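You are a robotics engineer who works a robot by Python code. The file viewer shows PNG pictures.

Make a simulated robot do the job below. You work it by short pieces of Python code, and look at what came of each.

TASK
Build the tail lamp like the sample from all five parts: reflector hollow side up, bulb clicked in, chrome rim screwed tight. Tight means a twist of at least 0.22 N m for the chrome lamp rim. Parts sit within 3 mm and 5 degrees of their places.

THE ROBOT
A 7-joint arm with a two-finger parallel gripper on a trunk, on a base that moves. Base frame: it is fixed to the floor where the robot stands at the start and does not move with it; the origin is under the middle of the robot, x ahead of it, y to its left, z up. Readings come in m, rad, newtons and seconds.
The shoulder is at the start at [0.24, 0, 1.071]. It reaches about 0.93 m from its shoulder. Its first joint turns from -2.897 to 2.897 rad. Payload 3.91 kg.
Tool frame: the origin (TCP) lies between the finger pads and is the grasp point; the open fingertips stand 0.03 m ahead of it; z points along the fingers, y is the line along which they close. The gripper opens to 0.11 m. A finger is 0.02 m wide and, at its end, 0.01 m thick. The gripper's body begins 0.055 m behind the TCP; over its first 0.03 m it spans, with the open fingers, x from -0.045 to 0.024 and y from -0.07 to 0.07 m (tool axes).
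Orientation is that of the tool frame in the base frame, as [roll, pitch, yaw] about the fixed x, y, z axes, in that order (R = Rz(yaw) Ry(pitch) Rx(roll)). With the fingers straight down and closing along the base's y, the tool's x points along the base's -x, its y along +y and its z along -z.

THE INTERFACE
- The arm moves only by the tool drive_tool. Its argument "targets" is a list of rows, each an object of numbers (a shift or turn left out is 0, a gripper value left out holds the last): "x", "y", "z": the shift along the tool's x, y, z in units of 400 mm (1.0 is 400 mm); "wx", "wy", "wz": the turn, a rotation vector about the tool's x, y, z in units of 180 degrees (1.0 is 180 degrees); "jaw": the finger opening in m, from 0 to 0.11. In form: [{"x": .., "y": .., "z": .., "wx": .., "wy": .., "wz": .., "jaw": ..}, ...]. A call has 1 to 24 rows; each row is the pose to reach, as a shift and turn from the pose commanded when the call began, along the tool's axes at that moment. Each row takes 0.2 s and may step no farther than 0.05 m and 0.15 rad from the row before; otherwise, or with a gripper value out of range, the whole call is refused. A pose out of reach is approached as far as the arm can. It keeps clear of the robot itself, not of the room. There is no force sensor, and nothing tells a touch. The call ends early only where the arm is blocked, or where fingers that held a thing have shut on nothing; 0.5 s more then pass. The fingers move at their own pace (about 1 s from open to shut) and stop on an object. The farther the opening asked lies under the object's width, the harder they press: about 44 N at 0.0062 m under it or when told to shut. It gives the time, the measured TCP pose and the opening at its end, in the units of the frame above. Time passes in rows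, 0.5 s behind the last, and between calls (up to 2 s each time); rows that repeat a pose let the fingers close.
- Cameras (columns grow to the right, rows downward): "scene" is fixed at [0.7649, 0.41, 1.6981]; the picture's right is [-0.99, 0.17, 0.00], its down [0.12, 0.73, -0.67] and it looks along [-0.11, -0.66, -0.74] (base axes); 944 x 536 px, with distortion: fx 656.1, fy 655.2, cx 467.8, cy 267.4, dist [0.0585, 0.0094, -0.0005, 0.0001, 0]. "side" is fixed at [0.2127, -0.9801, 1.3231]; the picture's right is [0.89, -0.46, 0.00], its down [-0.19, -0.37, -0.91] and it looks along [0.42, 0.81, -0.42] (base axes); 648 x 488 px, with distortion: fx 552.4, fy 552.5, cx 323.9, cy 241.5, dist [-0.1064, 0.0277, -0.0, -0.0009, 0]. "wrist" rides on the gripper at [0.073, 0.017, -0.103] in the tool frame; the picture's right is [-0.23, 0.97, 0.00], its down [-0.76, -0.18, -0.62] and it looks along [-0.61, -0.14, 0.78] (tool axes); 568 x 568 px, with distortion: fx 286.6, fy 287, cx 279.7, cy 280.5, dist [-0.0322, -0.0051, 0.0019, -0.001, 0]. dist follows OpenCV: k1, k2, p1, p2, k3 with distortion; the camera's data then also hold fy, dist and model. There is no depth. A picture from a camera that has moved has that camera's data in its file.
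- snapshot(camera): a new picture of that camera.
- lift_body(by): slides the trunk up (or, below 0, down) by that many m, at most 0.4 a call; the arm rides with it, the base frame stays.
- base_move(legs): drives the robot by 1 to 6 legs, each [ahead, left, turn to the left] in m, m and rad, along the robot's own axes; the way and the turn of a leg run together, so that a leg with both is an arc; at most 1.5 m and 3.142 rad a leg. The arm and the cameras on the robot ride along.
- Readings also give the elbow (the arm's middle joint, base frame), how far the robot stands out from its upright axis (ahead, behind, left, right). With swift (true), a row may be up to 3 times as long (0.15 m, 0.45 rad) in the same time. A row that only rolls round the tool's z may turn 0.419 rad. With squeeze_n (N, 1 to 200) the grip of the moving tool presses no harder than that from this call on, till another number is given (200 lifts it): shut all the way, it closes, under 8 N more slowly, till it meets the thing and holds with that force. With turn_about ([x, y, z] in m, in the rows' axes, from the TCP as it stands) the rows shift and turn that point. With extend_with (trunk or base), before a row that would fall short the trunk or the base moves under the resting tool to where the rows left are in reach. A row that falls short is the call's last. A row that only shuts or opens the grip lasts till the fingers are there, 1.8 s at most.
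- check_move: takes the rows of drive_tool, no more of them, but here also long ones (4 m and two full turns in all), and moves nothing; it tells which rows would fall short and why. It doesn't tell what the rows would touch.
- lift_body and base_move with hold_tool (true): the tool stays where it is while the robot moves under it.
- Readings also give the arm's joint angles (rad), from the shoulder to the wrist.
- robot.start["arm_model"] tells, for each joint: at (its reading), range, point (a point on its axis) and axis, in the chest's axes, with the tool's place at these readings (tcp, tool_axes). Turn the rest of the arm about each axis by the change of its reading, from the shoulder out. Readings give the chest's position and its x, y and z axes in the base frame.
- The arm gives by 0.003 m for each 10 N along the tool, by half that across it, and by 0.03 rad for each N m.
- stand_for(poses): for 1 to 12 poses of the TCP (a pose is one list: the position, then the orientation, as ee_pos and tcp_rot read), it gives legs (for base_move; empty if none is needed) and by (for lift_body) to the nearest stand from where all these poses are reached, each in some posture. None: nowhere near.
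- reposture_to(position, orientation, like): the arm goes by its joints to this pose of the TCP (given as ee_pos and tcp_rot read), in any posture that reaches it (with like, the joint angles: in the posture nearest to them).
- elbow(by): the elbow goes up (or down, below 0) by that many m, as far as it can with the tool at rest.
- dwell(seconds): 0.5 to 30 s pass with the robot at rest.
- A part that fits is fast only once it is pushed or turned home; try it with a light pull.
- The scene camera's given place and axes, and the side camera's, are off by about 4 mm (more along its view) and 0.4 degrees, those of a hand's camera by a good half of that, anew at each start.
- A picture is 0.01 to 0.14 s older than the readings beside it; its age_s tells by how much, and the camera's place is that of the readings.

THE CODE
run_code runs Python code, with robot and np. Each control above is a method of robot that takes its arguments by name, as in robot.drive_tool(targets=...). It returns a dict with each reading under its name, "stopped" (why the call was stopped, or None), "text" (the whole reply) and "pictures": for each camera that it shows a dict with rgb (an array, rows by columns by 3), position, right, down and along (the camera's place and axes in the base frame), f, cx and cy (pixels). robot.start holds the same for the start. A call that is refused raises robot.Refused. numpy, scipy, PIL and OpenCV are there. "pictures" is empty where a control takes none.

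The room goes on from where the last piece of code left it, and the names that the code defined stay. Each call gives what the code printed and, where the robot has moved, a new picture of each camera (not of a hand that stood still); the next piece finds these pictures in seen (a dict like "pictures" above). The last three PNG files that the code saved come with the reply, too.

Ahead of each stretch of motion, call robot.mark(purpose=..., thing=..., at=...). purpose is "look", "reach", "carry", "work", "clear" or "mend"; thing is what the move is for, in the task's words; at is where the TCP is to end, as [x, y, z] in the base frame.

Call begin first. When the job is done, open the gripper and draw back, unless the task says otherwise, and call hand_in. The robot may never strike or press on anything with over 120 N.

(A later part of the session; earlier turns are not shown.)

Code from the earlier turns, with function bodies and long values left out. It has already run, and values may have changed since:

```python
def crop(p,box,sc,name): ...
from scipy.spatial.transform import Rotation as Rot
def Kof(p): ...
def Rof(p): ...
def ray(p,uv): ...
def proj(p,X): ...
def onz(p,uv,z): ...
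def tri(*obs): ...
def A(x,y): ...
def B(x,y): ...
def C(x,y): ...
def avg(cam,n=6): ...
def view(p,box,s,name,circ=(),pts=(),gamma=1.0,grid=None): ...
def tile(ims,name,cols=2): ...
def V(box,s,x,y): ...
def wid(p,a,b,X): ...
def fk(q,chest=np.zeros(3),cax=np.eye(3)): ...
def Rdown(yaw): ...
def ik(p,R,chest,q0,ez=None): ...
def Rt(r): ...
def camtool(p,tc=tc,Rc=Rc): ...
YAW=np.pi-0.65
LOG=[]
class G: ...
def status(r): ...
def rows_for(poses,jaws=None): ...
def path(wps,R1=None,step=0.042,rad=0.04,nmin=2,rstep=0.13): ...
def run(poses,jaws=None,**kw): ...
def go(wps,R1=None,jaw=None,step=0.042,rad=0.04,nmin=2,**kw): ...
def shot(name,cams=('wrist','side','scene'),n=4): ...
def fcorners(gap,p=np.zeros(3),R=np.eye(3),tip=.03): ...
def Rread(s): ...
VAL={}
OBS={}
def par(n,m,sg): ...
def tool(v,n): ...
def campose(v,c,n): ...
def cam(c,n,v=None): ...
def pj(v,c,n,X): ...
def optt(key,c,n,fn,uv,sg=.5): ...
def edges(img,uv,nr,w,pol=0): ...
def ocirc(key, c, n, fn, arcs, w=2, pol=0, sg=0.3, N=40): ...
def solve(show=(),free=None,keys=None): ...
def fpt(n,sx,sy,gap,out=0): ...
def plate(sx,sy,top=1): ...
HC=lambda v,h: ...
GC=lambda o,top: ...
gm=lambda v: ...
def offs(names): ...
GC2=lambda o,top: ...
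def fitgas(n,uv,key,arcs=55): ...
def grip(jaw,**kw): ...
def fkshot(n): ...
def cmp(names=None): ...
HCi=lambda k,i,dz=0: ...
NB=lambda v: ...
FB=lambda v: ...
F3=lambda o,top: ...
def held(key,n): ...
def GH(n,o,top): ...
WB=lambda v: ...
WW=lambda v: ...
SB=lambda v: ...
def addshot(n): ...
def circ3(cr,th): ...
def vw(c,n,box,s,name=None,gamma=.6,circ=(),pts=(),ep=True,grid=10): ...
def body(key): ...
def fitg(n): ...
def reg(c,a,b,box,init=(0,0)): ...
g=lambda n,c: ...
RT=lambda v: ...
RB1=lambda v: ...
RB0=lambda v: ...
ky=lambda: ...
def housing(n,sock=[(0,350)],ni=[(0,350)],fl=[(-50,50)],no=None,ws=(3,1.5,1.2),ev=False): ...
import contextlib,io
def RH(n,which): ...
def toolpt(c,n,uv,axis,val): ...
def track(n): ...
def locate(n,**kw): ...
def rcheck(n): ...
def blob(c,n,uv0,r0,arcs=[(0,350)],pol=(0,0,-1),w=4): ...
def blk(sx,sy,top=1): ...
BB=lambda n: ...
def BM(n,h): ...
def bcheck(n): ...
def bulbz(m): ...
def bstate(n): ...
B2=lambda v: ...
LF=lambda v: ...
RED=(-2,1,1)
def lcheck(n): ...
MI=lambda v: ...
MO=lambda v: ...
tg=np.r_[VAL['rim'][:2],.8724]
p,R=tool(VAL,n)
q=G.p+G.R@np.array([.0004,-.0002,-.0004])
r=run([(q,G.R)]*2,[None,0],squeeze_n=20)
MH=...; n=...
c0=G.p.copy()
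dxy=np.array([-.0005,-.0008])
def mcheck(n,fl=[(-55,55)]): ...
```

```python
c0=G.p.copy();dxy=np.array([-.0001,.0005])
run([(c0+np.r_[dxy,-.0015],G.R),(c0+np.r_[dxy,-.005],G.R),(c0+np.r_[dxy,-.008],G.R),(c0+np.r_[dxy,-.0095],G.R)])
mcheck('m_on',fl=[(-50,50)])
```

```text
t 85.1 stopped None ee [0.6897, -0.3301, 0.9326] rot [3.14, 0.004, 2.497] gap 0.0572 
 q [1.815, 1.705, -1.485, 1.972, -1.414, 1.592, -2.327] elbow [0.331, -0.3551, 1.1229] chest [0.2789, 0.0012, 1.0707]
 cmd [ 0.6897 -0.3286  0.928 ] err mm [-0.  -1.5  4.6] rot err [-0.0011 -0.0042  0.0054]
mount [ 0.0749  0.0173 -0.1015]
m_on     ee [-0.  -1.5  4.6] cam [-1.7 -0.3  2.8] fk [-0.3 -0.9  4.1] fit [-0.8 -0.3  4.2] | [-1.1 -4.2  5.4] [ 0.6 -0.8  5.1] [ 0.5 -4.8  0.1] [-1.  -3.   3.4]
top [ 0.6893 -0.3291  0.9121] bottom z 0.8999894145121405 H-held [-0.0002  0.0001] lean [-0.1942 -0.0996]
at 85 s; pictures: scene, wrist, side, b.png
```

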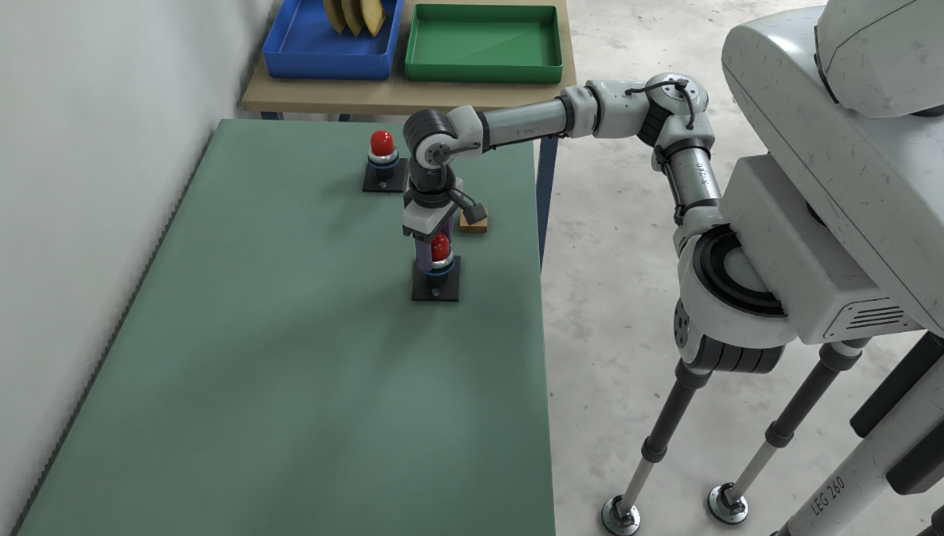

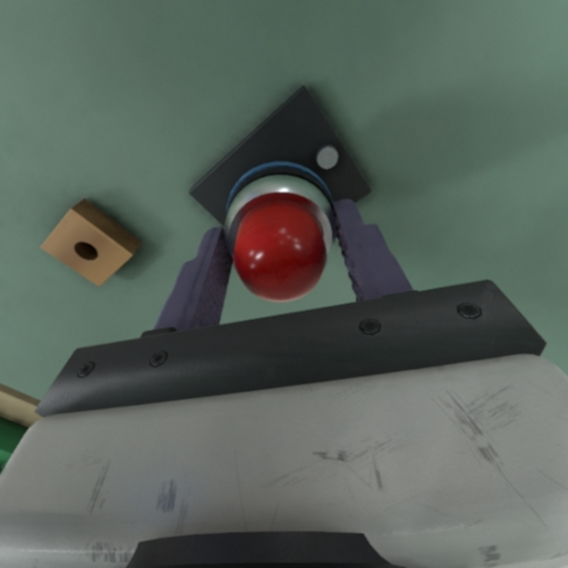

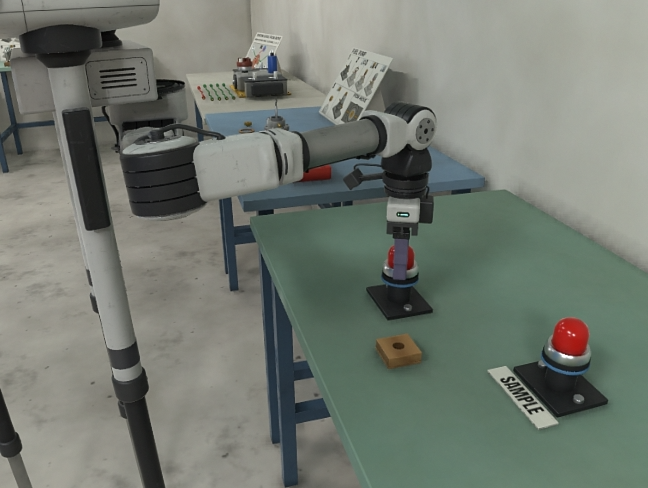

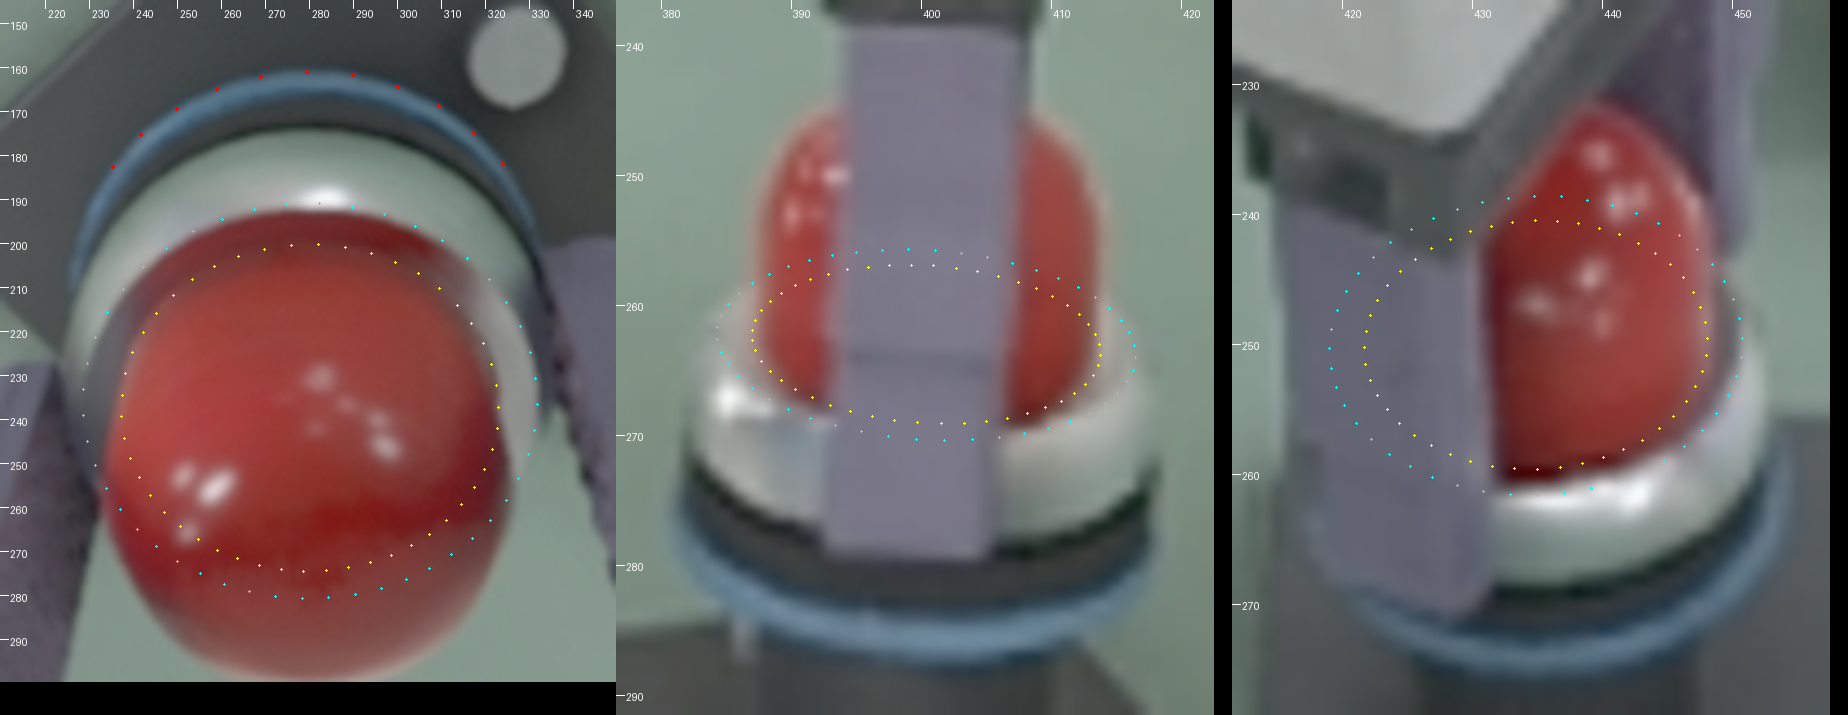

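```python
def screw(ang,dz,step=.27,**kw):
    n=int(np.ceil(abs(ang)/step));us=np.arange(1,n+1)/n
    rows=[dict(wz=float(ang*u/np.pi),z=float(dz*u/.4)) for u in us]
    r=robot.drive_tool(targets=rows,**kw)
    G.p=G.p+G.R[:,2]*dz;G.R=G.R@Rot.from_rotvec([0,0,ang]).as_matrix();G.r=r
    LOG.append((G.p.copy(),G.R.copy(),{k:v for k,v in r.items() if k!='pictures'}));status(r)
    print([l for l in r['text'].split('\n') if 'allow' in l or 'short' in l or 'stop' in l]);return r
robot.mark(purpose='work',thing='chrome rim',at=[.689,-.329,.927])
try: screw(np.pi,.0008)
except robot.Refused as e:
    print('refused',e);screw(np.pi,.0008,step=.148)
n='m_s1';shot(n);addshot(n);housing(n,sock=None,ni=None,fl=[(-50,50)]);cmp([n]);print(held('mh',n)(VAL))
hc=[f(VAL) for f in(MH(n,0),MH(n,1))]
tile([vw('wrist',n,(210,145,350,310),4.3,circ=hc),vw('side',n,(377,237,423,292),13,circ=hc),vw('scene',n,(412,224,458,279),13,circ=hc)],'b.png',3)
```

```text
t 88.0 stopped None ee [0.6883, -0.3285, 0.9306] rot [-3.14, -0.005, -0.645] gap 0.0566 
 q [1.819, 1.894, -1.614, 1.976, -1.29, 1.403, 0.773] elbow [0.3285, -0.3406, 1.1882] chest [0.2791, 0.0011, 1.0711]
 cmd [ 0.6897 -0.3286  0.9272] err mm [-1.4  0.1  3.4] rot err [-0.0017 -0.0049  0.005 ]
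["joints allow a turn about the tool's z of: [0.698, -3.84]"]
mount [ 0.073   0.0181 -0.104 ]
m_s1     ee [-1.4  0.1  3.4] cam [-2.1 -0.8  4.1] fk [-0.3 -0.4  2.9] fit [-0.8 -0.3  3.1] | [-1.7 -4.9  5. ] [-5.2 -6.3  5.7] [-2.  -4.6  3.9] [-3.  -5.   5.5]
[ 0.6888 -0.3288  0.9103]
at 88 s; pictures: scene, wrist, side, b.png
```

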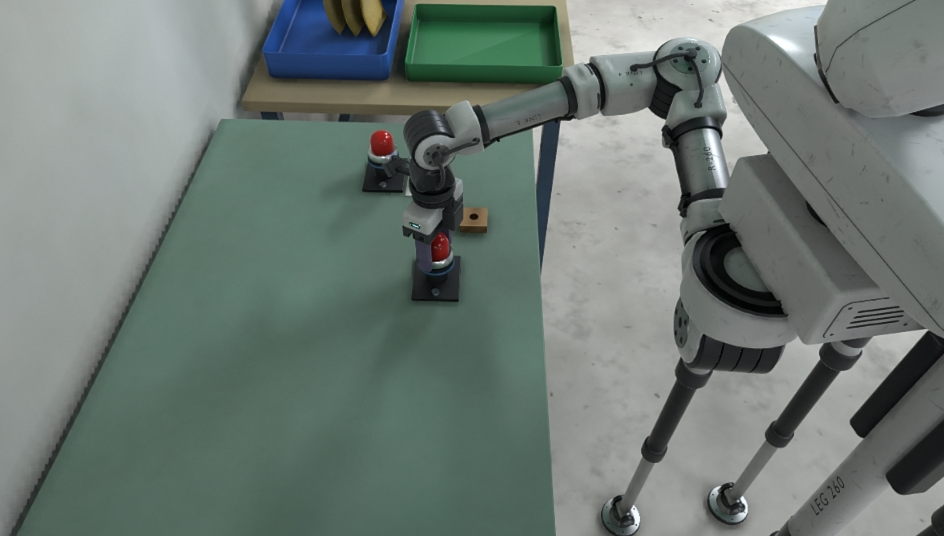

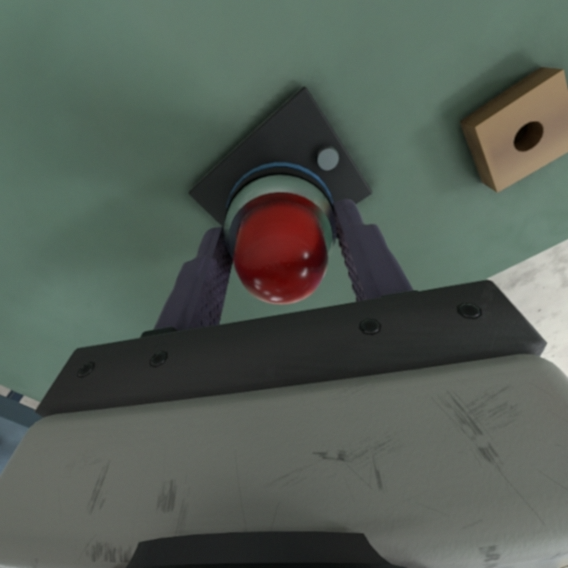

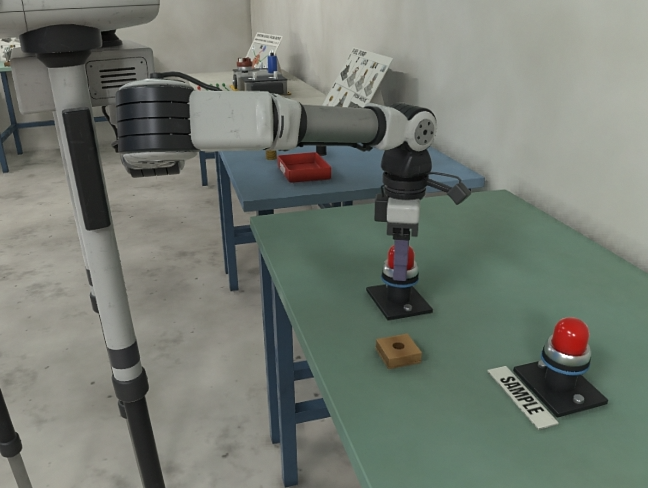

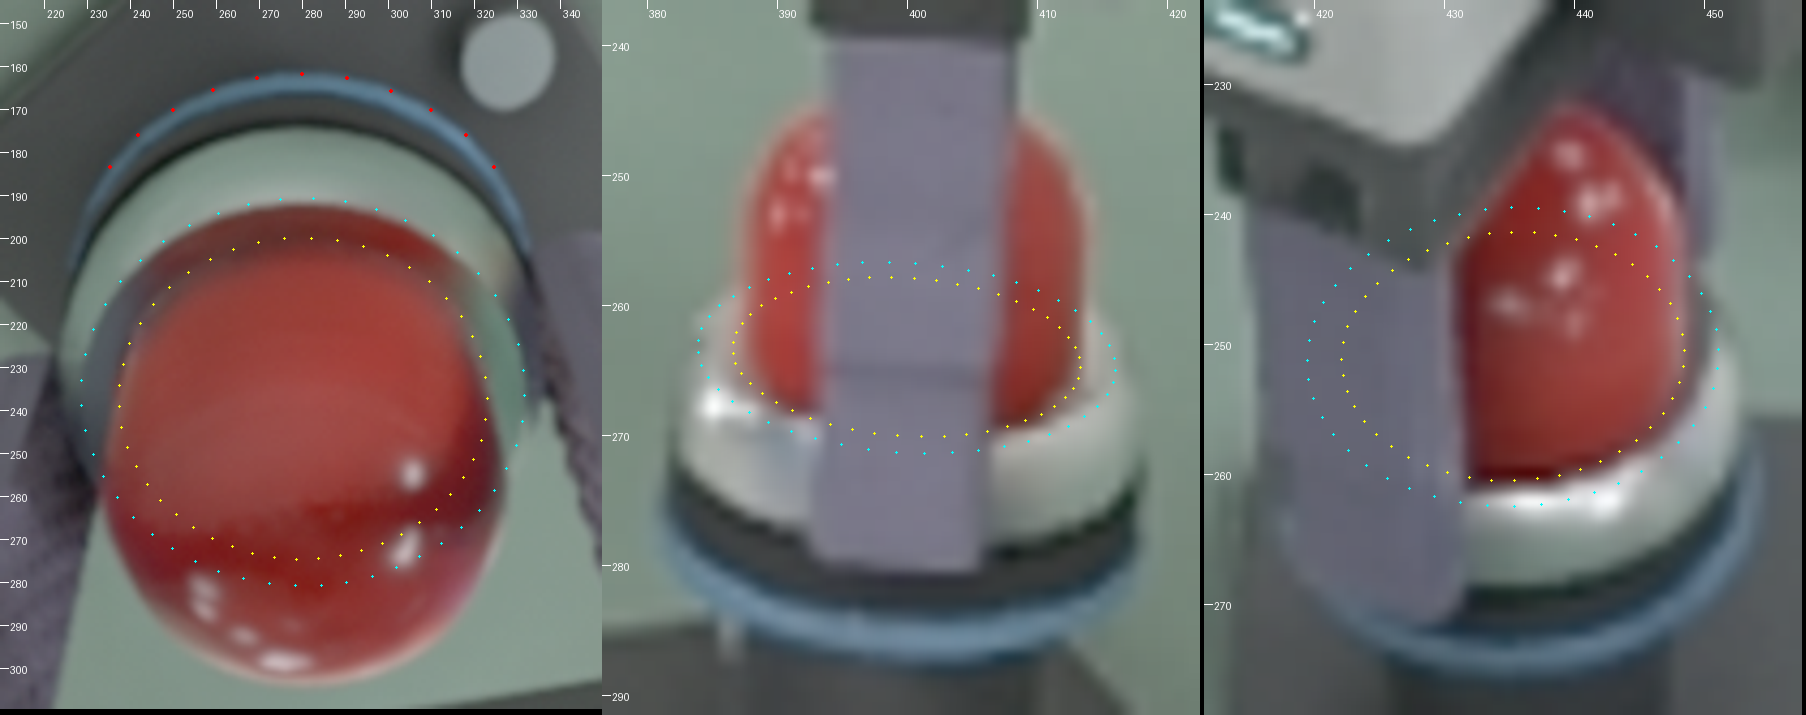

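```python
print('rim side',reg('side','m_on','m_s1',(383,263,391,271)),reg('side','m_on','m_s1',(407,266,415,273)),'scene',reg('scene','m_on','m_s1',(433,257,447,265)))
print('lens',reg('side','m_on','m_s1',(384,243,392,256)),reg('side','m_on','m_s1',(409,243,417,256)))
print('hand',reg('side','m_on','m_s1',(392,170,425,190)))
for a in (.7,1.2,1.6,2.0,2.2):
    k=int(np.ceil(a/.27));print(a,robot.check_move(targets=[dict(wz=a*(i+1)/k/np.pi) for i in range(k)])['text'])
# the sample
par('Sm',[.7555,-.6165],.005);par('Sh',.066,.005)
SF=lambda v:(*v['Sm'],v['zt'][0]+v['fl'][0]-v['fl'][2],v['fl'][1]);ST=lambda v:(*v['Sm'],v['zt'][0]+v['Sh'][0],v['rimd'][0])
X,e=tri((cam('scene','start'),(381.5,140.5)),(cam('side','start'),(570.8,333.5)));print(X,e);VAL['Sm']=X[:2].copy()
for w in(3,1.5,1.2):
    ocirc('sf','side','start',SF,[(-80,80)],w,(1,0,-1));ocirc('sf','scene','start',SF,[(-80,80)],min(w,2),(1,0,-1));ocirc('st','side','start',ST,[(-75,75)],w,RED);ocirc('st','scene','start',ST,[(-70,70)],min(w,2),RED)
    solve(['Sm','Sh'],free=['Sm','Sh'],keys=[k for k in OBS if k[0] in('sf','st')])
print('sample rim top',ST(VAL))
tile([vw('side','start',(530,310,600,385),9,circ=[SF(VAL),ST(VAL)]),vw('side','m_on',(377,240,423,292),13,ep=False),vw('side','m_s1',(377,240,423,292),13,ep=False)],'b.png',3)
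```

```text
rim side [0.1127 0.6967] [0.0612 0.3447] scene [0.108  0.2029]
lens [-0.0698  0.048 ] [0.0306 0.0944]
hand [-0.6768  0.9661]
0.7 every row is in reach
1.2 every row is in reach
1.6 every row is in reach
2.0 every row is in reach
2.2 every row is in reach
[ 0.7516 -0.618   0.9259] [0.0004, 0.0004]
Sm [ 0.752  -0.6175] +-mm [0.21 0.18]
Sh [0.0676] +-mm [0.21]
bad: [(('sf', 'scene', 'start'), 1.6)]
Sm [ 0.752  -0.6175] +-mm [0.21 0.18]
Sh [0.0676] +-mm [0.21]
bad: [(('sf', 'scene', 'start'), 1.6)]
Sm [ 0.7519 -0.6174] +-mm [0.21 0.19]
Sh [0.0676] +-mm [0.2]
bad: [(('sf', 'scene', 'start'), 1.5)]
sample rim top (np.float64(0.7518959980366096), np.float64(-0.6174352714327684), np.float64(0.9079849796861815), np.float64(0.021719742278923822))
at 88 s; pictures: scene, wrist, side, b.png
```

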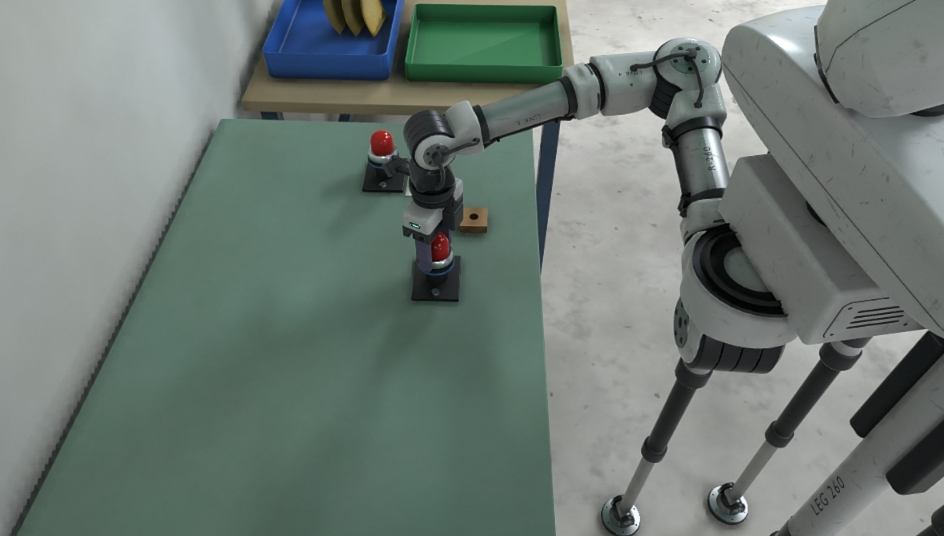

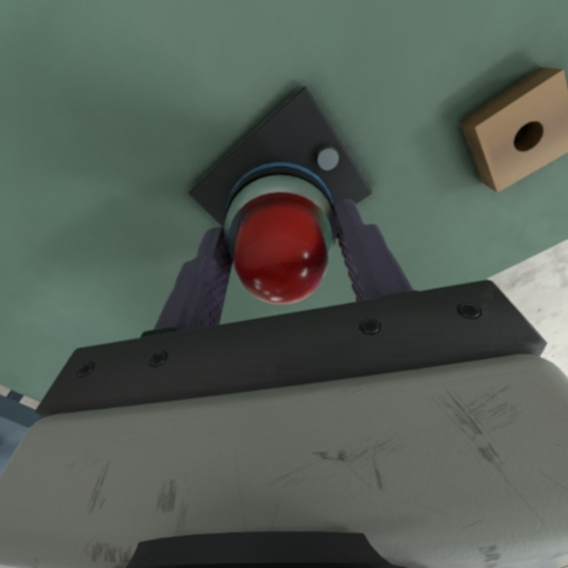

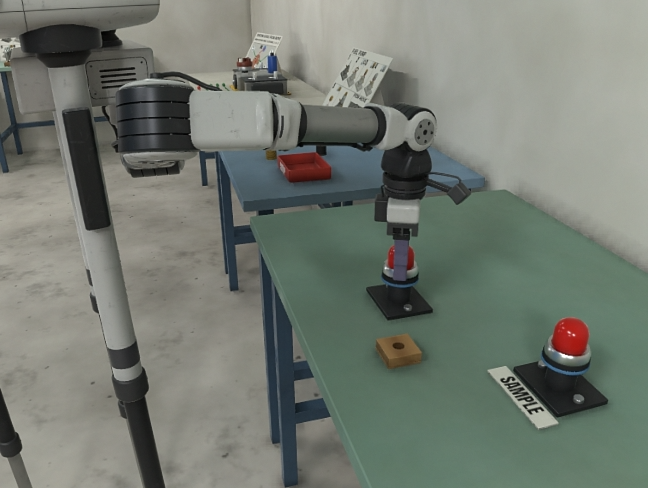

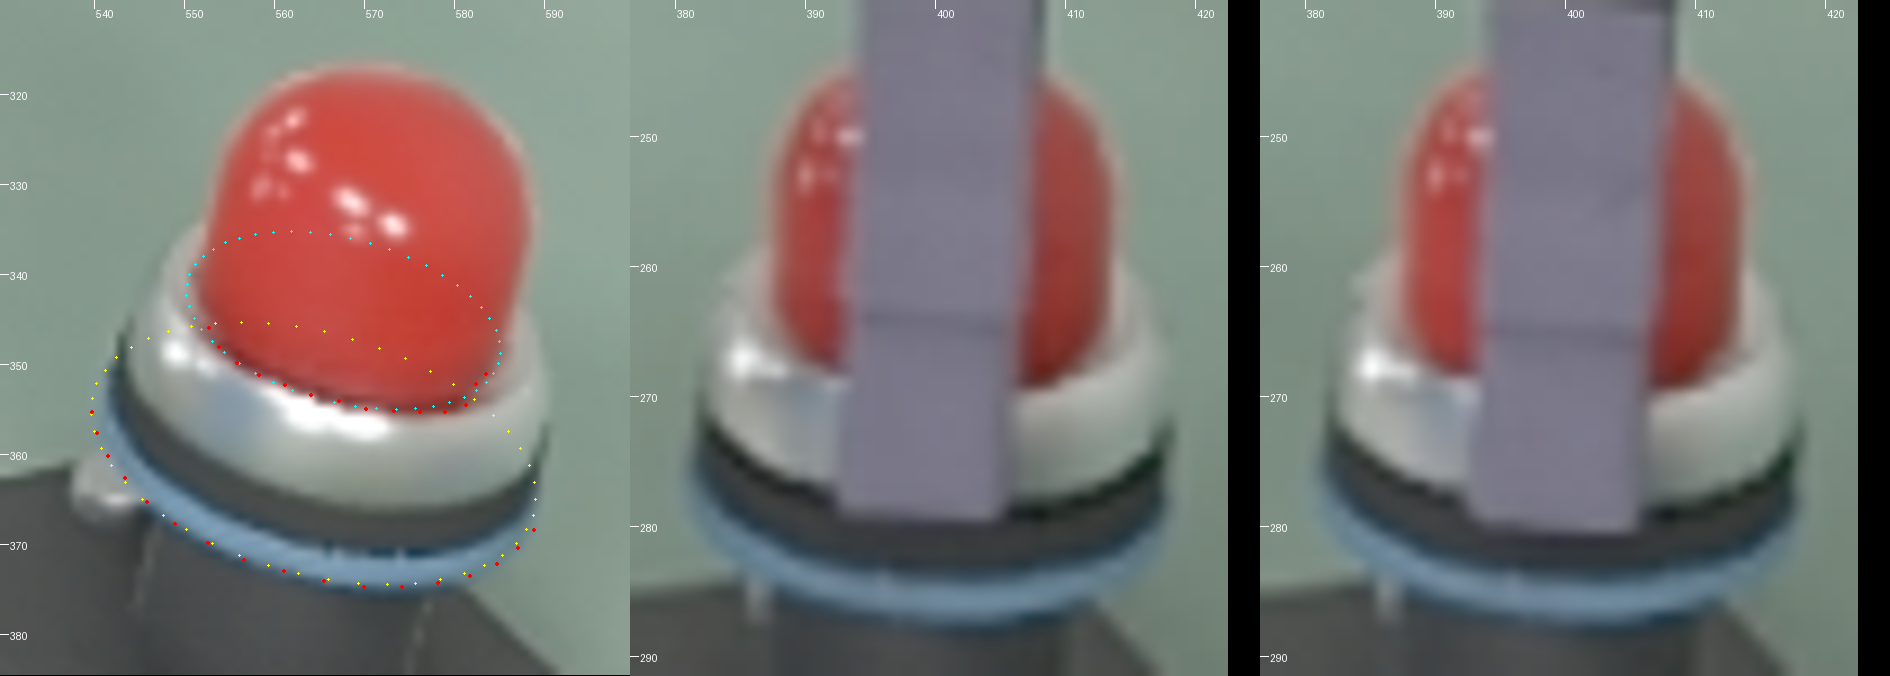

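```python
screw(1.95,.0002)
def rimz(n,ref='m_on'):
    print(n,'rim px side',reg('side',ref,n,(383,263,391,271)),reg('side',ref,n,(407,266,415,273)),'scene',reg('scene',ref,n,(433,257,447,265)))
n='m_s2';shot(n);addshot(n);housing(n,sock=None,ni=None,fl=[(-45,45)]);cmp([n]);print(held('mh',n)(VAL))
def rimtop(n,side=[(-40,40)],scene=None):
    k='rt'+n;par(k,.910,.005);F=lambda v:(*v['H'],v[k][0],v['rimd'][0])
    for w in(2.5,1.2):
        if side: ocirc('rt','side',n,F,side,w,RED,N=72)
        if scene: ocirc('rt','scene',n,F,scene,w,RED,N=72)
        with contextlib.redirect_stdout(io.StringIO()): solve(free=[k],keys=[q for q in OBS if q[0]=='rt' and q[2]==n])
    print(n,'rim top',VAL[k]);return F
rimtop('m_on',[(-60,-35),(35,60)]);rimtop('m_s1',[(-60,-35),(35,60)]);F=rimtop(n,[(-35,35)])
hc=[F(VAL)]
tile([vw('wrist',n,(210,145,350,310),4.3,circ=hc),vw('side',n,(372,237,428,292),12,circ=hc),vw('scene',n,(407,224,463,279),12,circ=hc)],'b.png',3)
```

```text
t 89.9 stopped None ee [0.6878, -0.3279, 0.9295] rot [-3.137, -0.002, -2.596] gap 0.0566 
 q [1.817, 1.913, -1.628, 1.977, -1.283, 1.388, 2.723] elbow [0.3309, -0.3368, 1.1906] chest [0.2792, 0.0011, 1.0707]
 cmd [ 0.6897 -0.3286  0.927 ] err mm [-1.9  0.7  2.5] rot err [-0.005  -0.0007  0.004 ]
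["joints allow a turn about the tool's z of: [0.175, -5.76]"]
mount [ 0.0717  0.0155 -0.1032]
m_s2     ee [-1.9  0.7  2.5] cam [ 0.3 -0.5  2.6] fk [-0.9 -1.2  2.6] fit [-0.7 -0.2  2.8] | [-5.  -0.7  4. ] [-9.1 -0.3  3.3] [-8.3 -0.8  1.2] [-7.4 -0.3  3.5]
[ 0.6894 -0.3288  0.9097]
m_on rim top [0.9111]
m_s1 rim top [0.9105]
m_s2 rim top [0.9105]
at 90 s; pictures: scene, wrist, side
```

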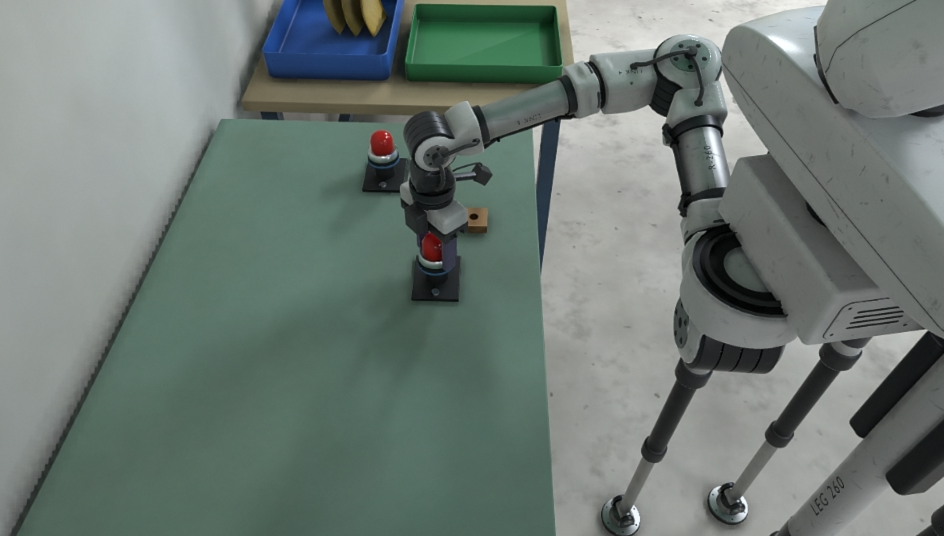

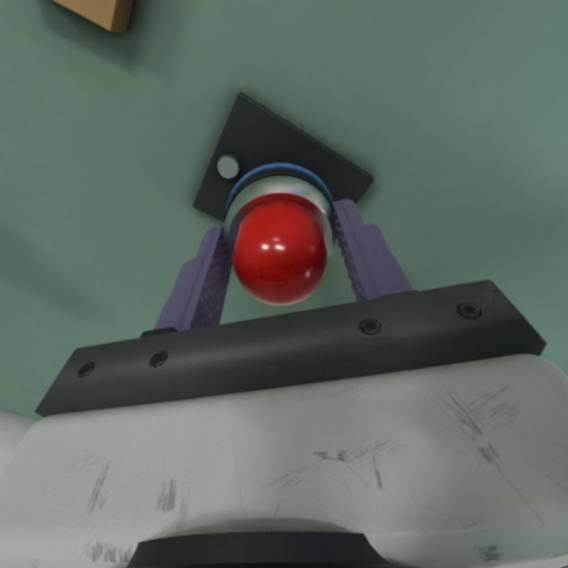

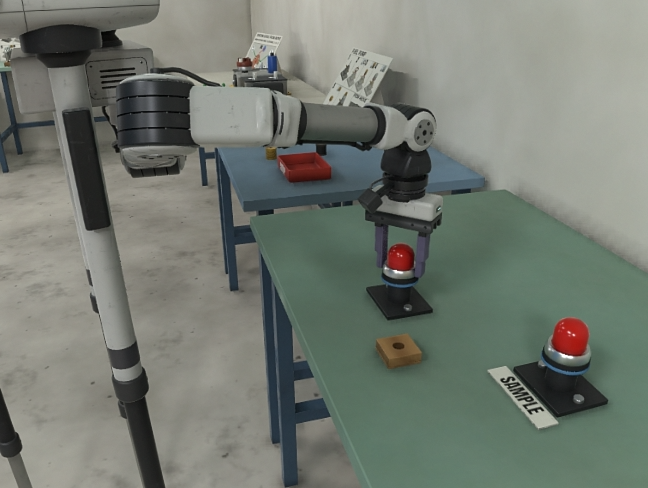

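```python
n='m_s2'
tile([vw('wrist',n,(210,145,350,310),4.3,ep=False),vw('side',n,(372,237,428,292),12,circ=hc),vw('scene',n,(407,224,463,279),12,circ=hc)],'c.png',3)
tile([vw('wrist',m,(215,150,345,230),5,ep=False,gamma=.5) for m in('m_low','m_on','m_s1','m_s2')],'d.png',2)
print('hand',reg('side','m_s1','m_s2',(405,110,438,150)),reg('side','m_on','m_s1',(412,115,438,148)))
print('rim',reg('side','m_s1','m_s2',(407,266,413,273)),reg('side','m_s1','m_s2',(388,265,392,271)),reg('scene','m_s1','m_s2',(433,257,440,265)))
```

```text
hand [-0.5457  0.3087] [-0.7342  1.1057]
rim [-2.5967  1.1112] [-0.2249  0.4094] [-1.0331  0.2536]
at 90 s; pictures: d.png
```

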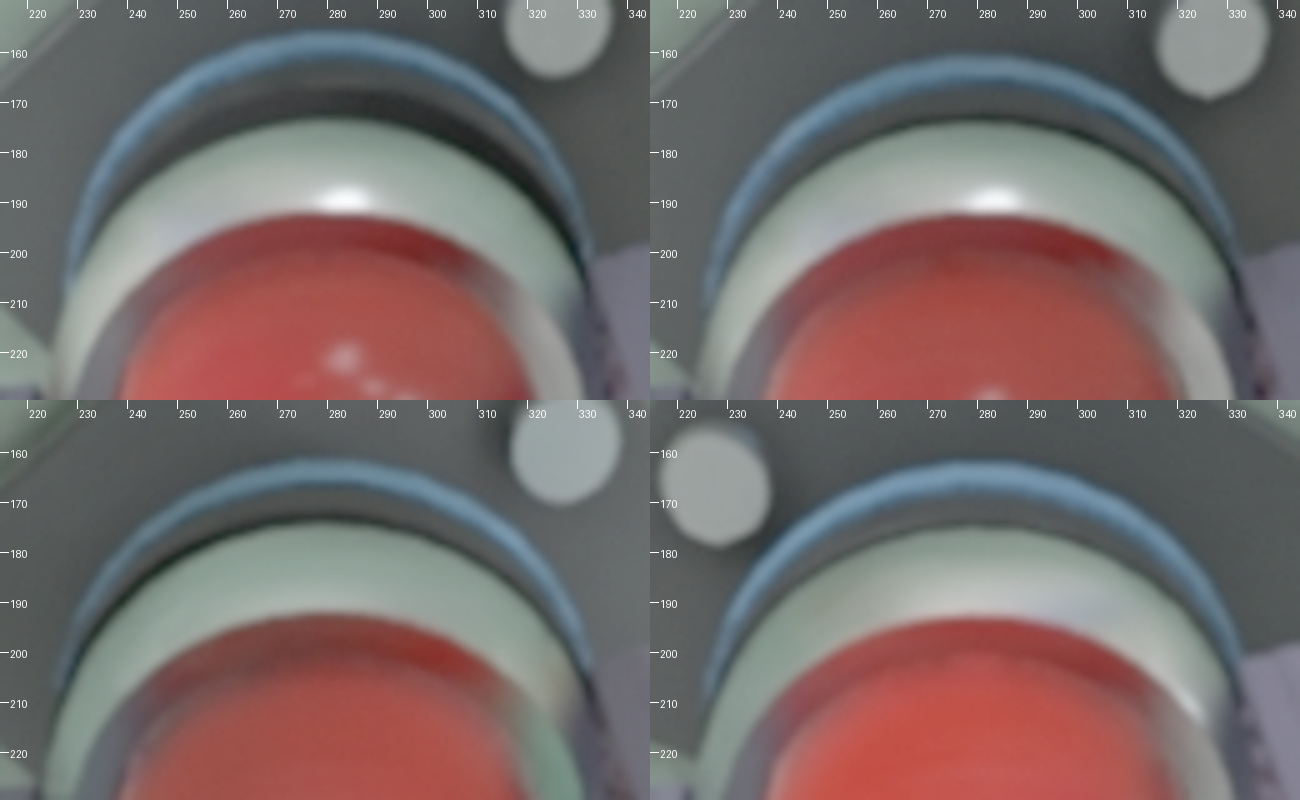

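```python
tile([vw('side',n,(372,237,428,292),14,circ=hc),vw('scene',n,(407,224,463,279),14,circ=hc)],'c.png',2)
```

```text
at 90 s; pictures: c.png
```

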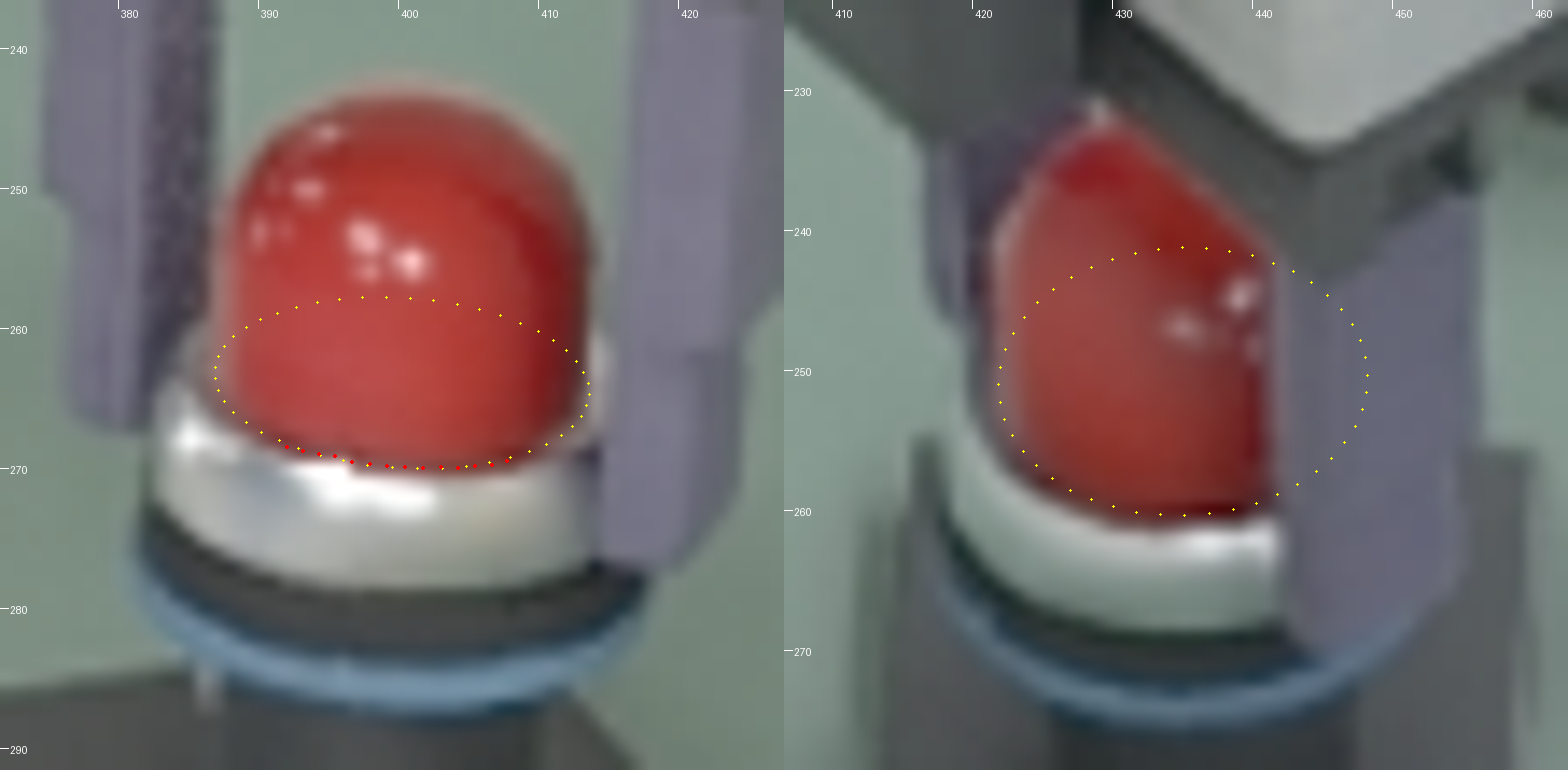

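```python
grip(.074)
screw(-5.5,-.0026,step=.40)
def centre(n):
    shot(n);addshot(n);housing(n,sock=None,ni=None,fl=[(-60,60)]);cmp([n]);p,R=tool(VAL,n);t=p+R[:,2]*.026
    print('tool',p,'H-tool',VAL['H']-t[:2],'in tool',R.T@np.r_[VAL['H']-t[:2],0]);return VAL['H']-t[:2]
n='m_b1';e=centre(n);F=rimtop(n,[(-60,-5)],[(0,60)])
tile([vw('wrist',n,(195,145,365,310),3.6,ep=False),vw('side',n,(372,237,428,292),11,circ=[F(VAL)]),vw('scene',n,(407,224,463,279),11,circ=[F(VAL)])],'c.png',3)
```

```text
t 90.7 stopped None ee [0.6881, -0.3284, 0.9295] rot [-3.138, -0.001, -2.6] gap 0.074 
 q [1.819, 1.911, -1.628, 1.977, -1.279, 1.388, 2.723] elbow [0.3308, -0.3395, 1.1867] chest [0.2791, 0.001, 1.0707]
 cmd [ 0.6897 -0.3286  0.927 ] err mm [-1.6  0.2  2.5] rot err [-0.0036 -0.001   0.    ]
t 94.0 stopped None ee [0.6891, -0.3283, 0.9309] rot [-3.142, 0.0, 2.899] gap 0.074 
 q [1.801, 1.604, -1.422, 1.972, -1.482, 1.695, -2.721] elbow [0.3321, -0.3575, 1.087] chest [0.2791, 0.001, 1.071]
 cmd [ 0.6897 -0.3286  0.9296] err mm [-0.6  0.3  1.3] rot err [ 0.0004 -0.0001 -0.001 ]
["joints allow a turn about the tool's z of: [5.76, -0.175]"]
mount [ 0.0724  0.0155 -0.1044]
m_b1     ee [-0.6  0.3  1.3] cam [-0.2 -1.2  2.5] fk [-0.5 -0.7  1.2] fit [-1.   0.1  1.5] | [ 0.4 -0.1 -1. ] [1.7 1.5 4.1] [-0.6  0.3 -0.1] [0.6 0.9 1.7]
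tool [ 0.6888 -0.3286  0.9311] H-tool [ 0.0004 -0.0005] in tool [-0.0005 -0.0004 -0.    ]
m_b1 rim top [0.9099]
at 94 s; pictures: scene, wrist, side, c.png
```

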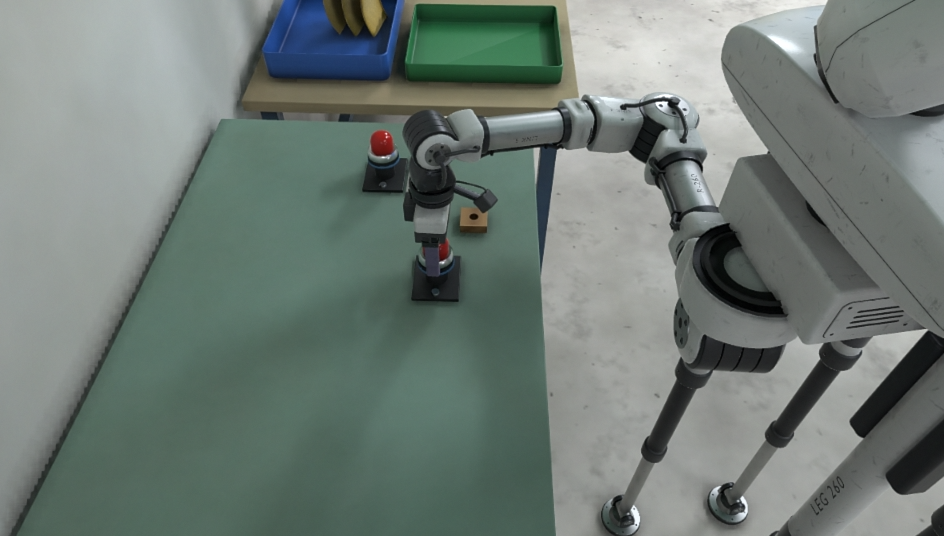

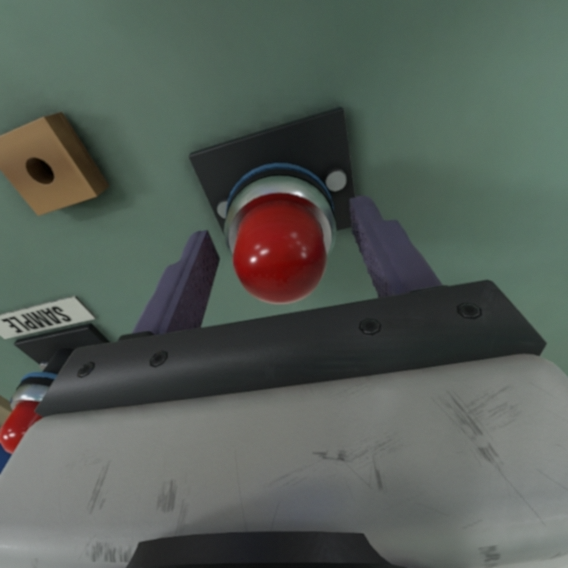

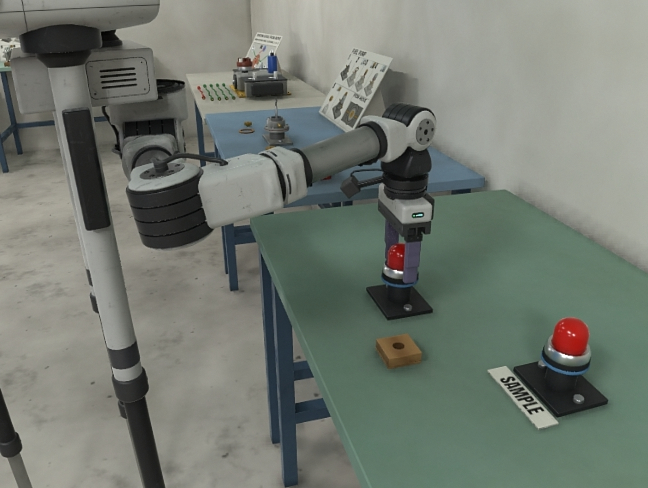

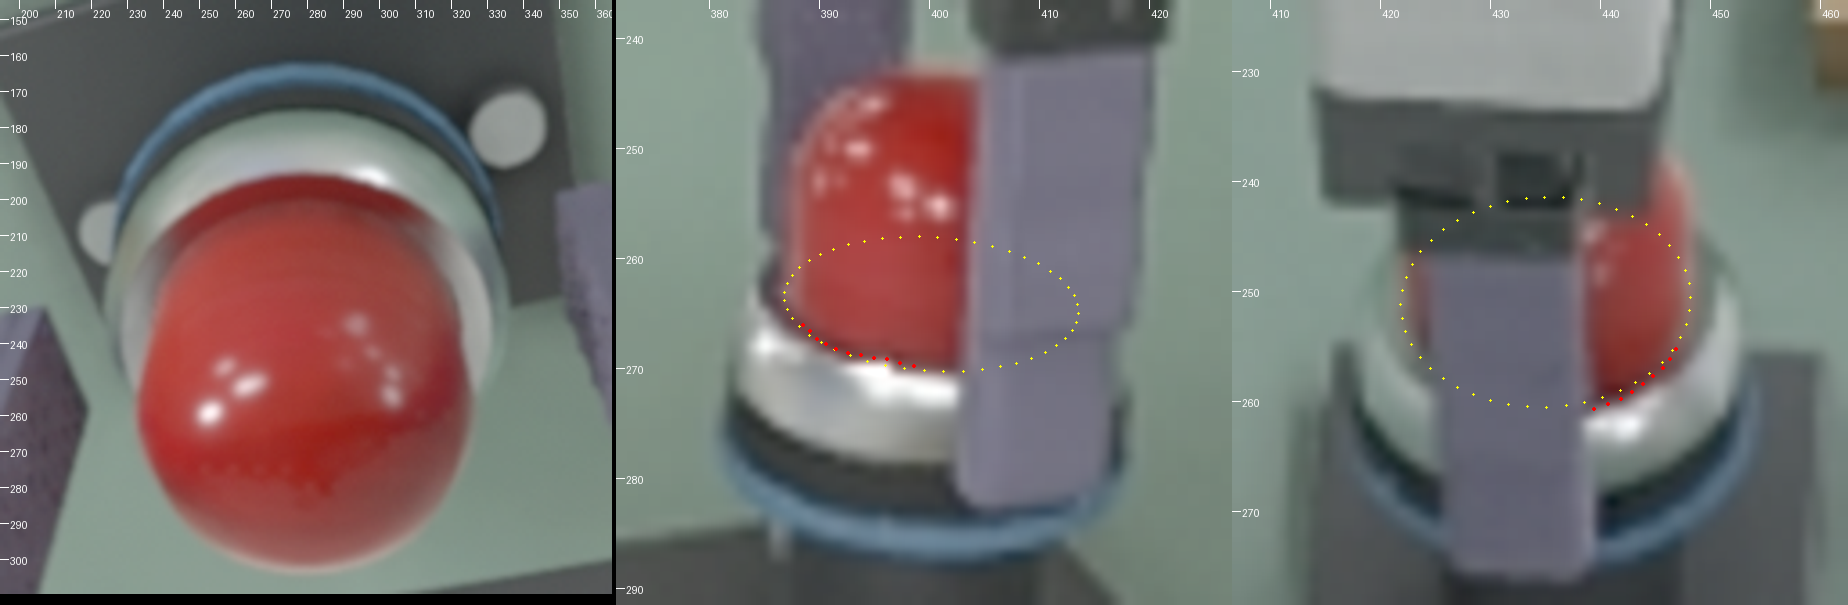

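```python
q=G.p+[.0002,-.0003,0]
run([(q,G.R)]*2,[None,0],squeeze_n=20)
screw(5.5,.0016)
n='m_s3';e=centre(n);F=rimtop(n,[(-35,35)])
print('rim',reg('side','m_s2',n,(388,265,411,277)),'hand',reg('side','m_s2',n,(385,170,435,225)))
tile([vw('wrist',n,(195,145,365,310),3.6,ep=False),vw('side',n,(372,237,428,292),11,circ=[F(VAL)]),vw('scene',n,(407,224,463,279),11,circ=[F(VAL)])],'c.png',3)
```

```text
t 95.4 stopped None ee [0.689, -0.3289, 0.9311] rot [3.14, -0.001, 2.899] gap 0.0568 
 q [1.799, 1.604, -1.422, 1.969, -1.48, 1.695, -2.723] elbow [0.3313, -0.3558, 1.0903] chest [0.2793, 0.0011, 1.0709]
 cmd [ 0.6899 -0.3289  0.9296] err mm [-0.9  0.   1.5] rot err [ 0.0018  0.0006 -0.001 ]
t 100.1 stopped None ee [0.6896, -0.3271, 0.9297] rot [3.141, 0.004, -2.603] gap 0.0561 
 q [1.819, 1.906, -1.625, 1.972, -1.278, 1.391, 2.723] elbow [0.3313, -0.3399, 1.1853] chest [0.2793, 0.001, 1.0707]
 cmd [ 0.6899 -0.3289  0.928 ] err mm [-0.3  1.8  1.7] rot err [ 0.0026 -0.0031 -0.003 ]
["joints allow a turn about the tool's z of: [0.175, -5.76]"]
mount [ 0.0755  0.0161 -0.1039]
m_s3     ee [-0.3  1.8  1.7] cam [-1.8 -0.3  2.5] fk [-1.1 -1.3  1.5] fit [-0.8 -0.   1.8] | [ 2.6 -3.1 -3. ] [ 2.3 -2.  -1.9] [ 1.6 -3.2 -5.5] [ 2.2 -2.5 -2.8]
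tool [ 0.6892 -0.3289  0.9298] H-tool [-0.0001 -0.0001] in tool [ 0.0001 -0.0001 -0.    ]
m_s3 rim top [0.909]
rim [-0.1279  0.6956] hand [0.5406 0.4465]
at 100 s; pictures: scene, wrist, side, c.png
```

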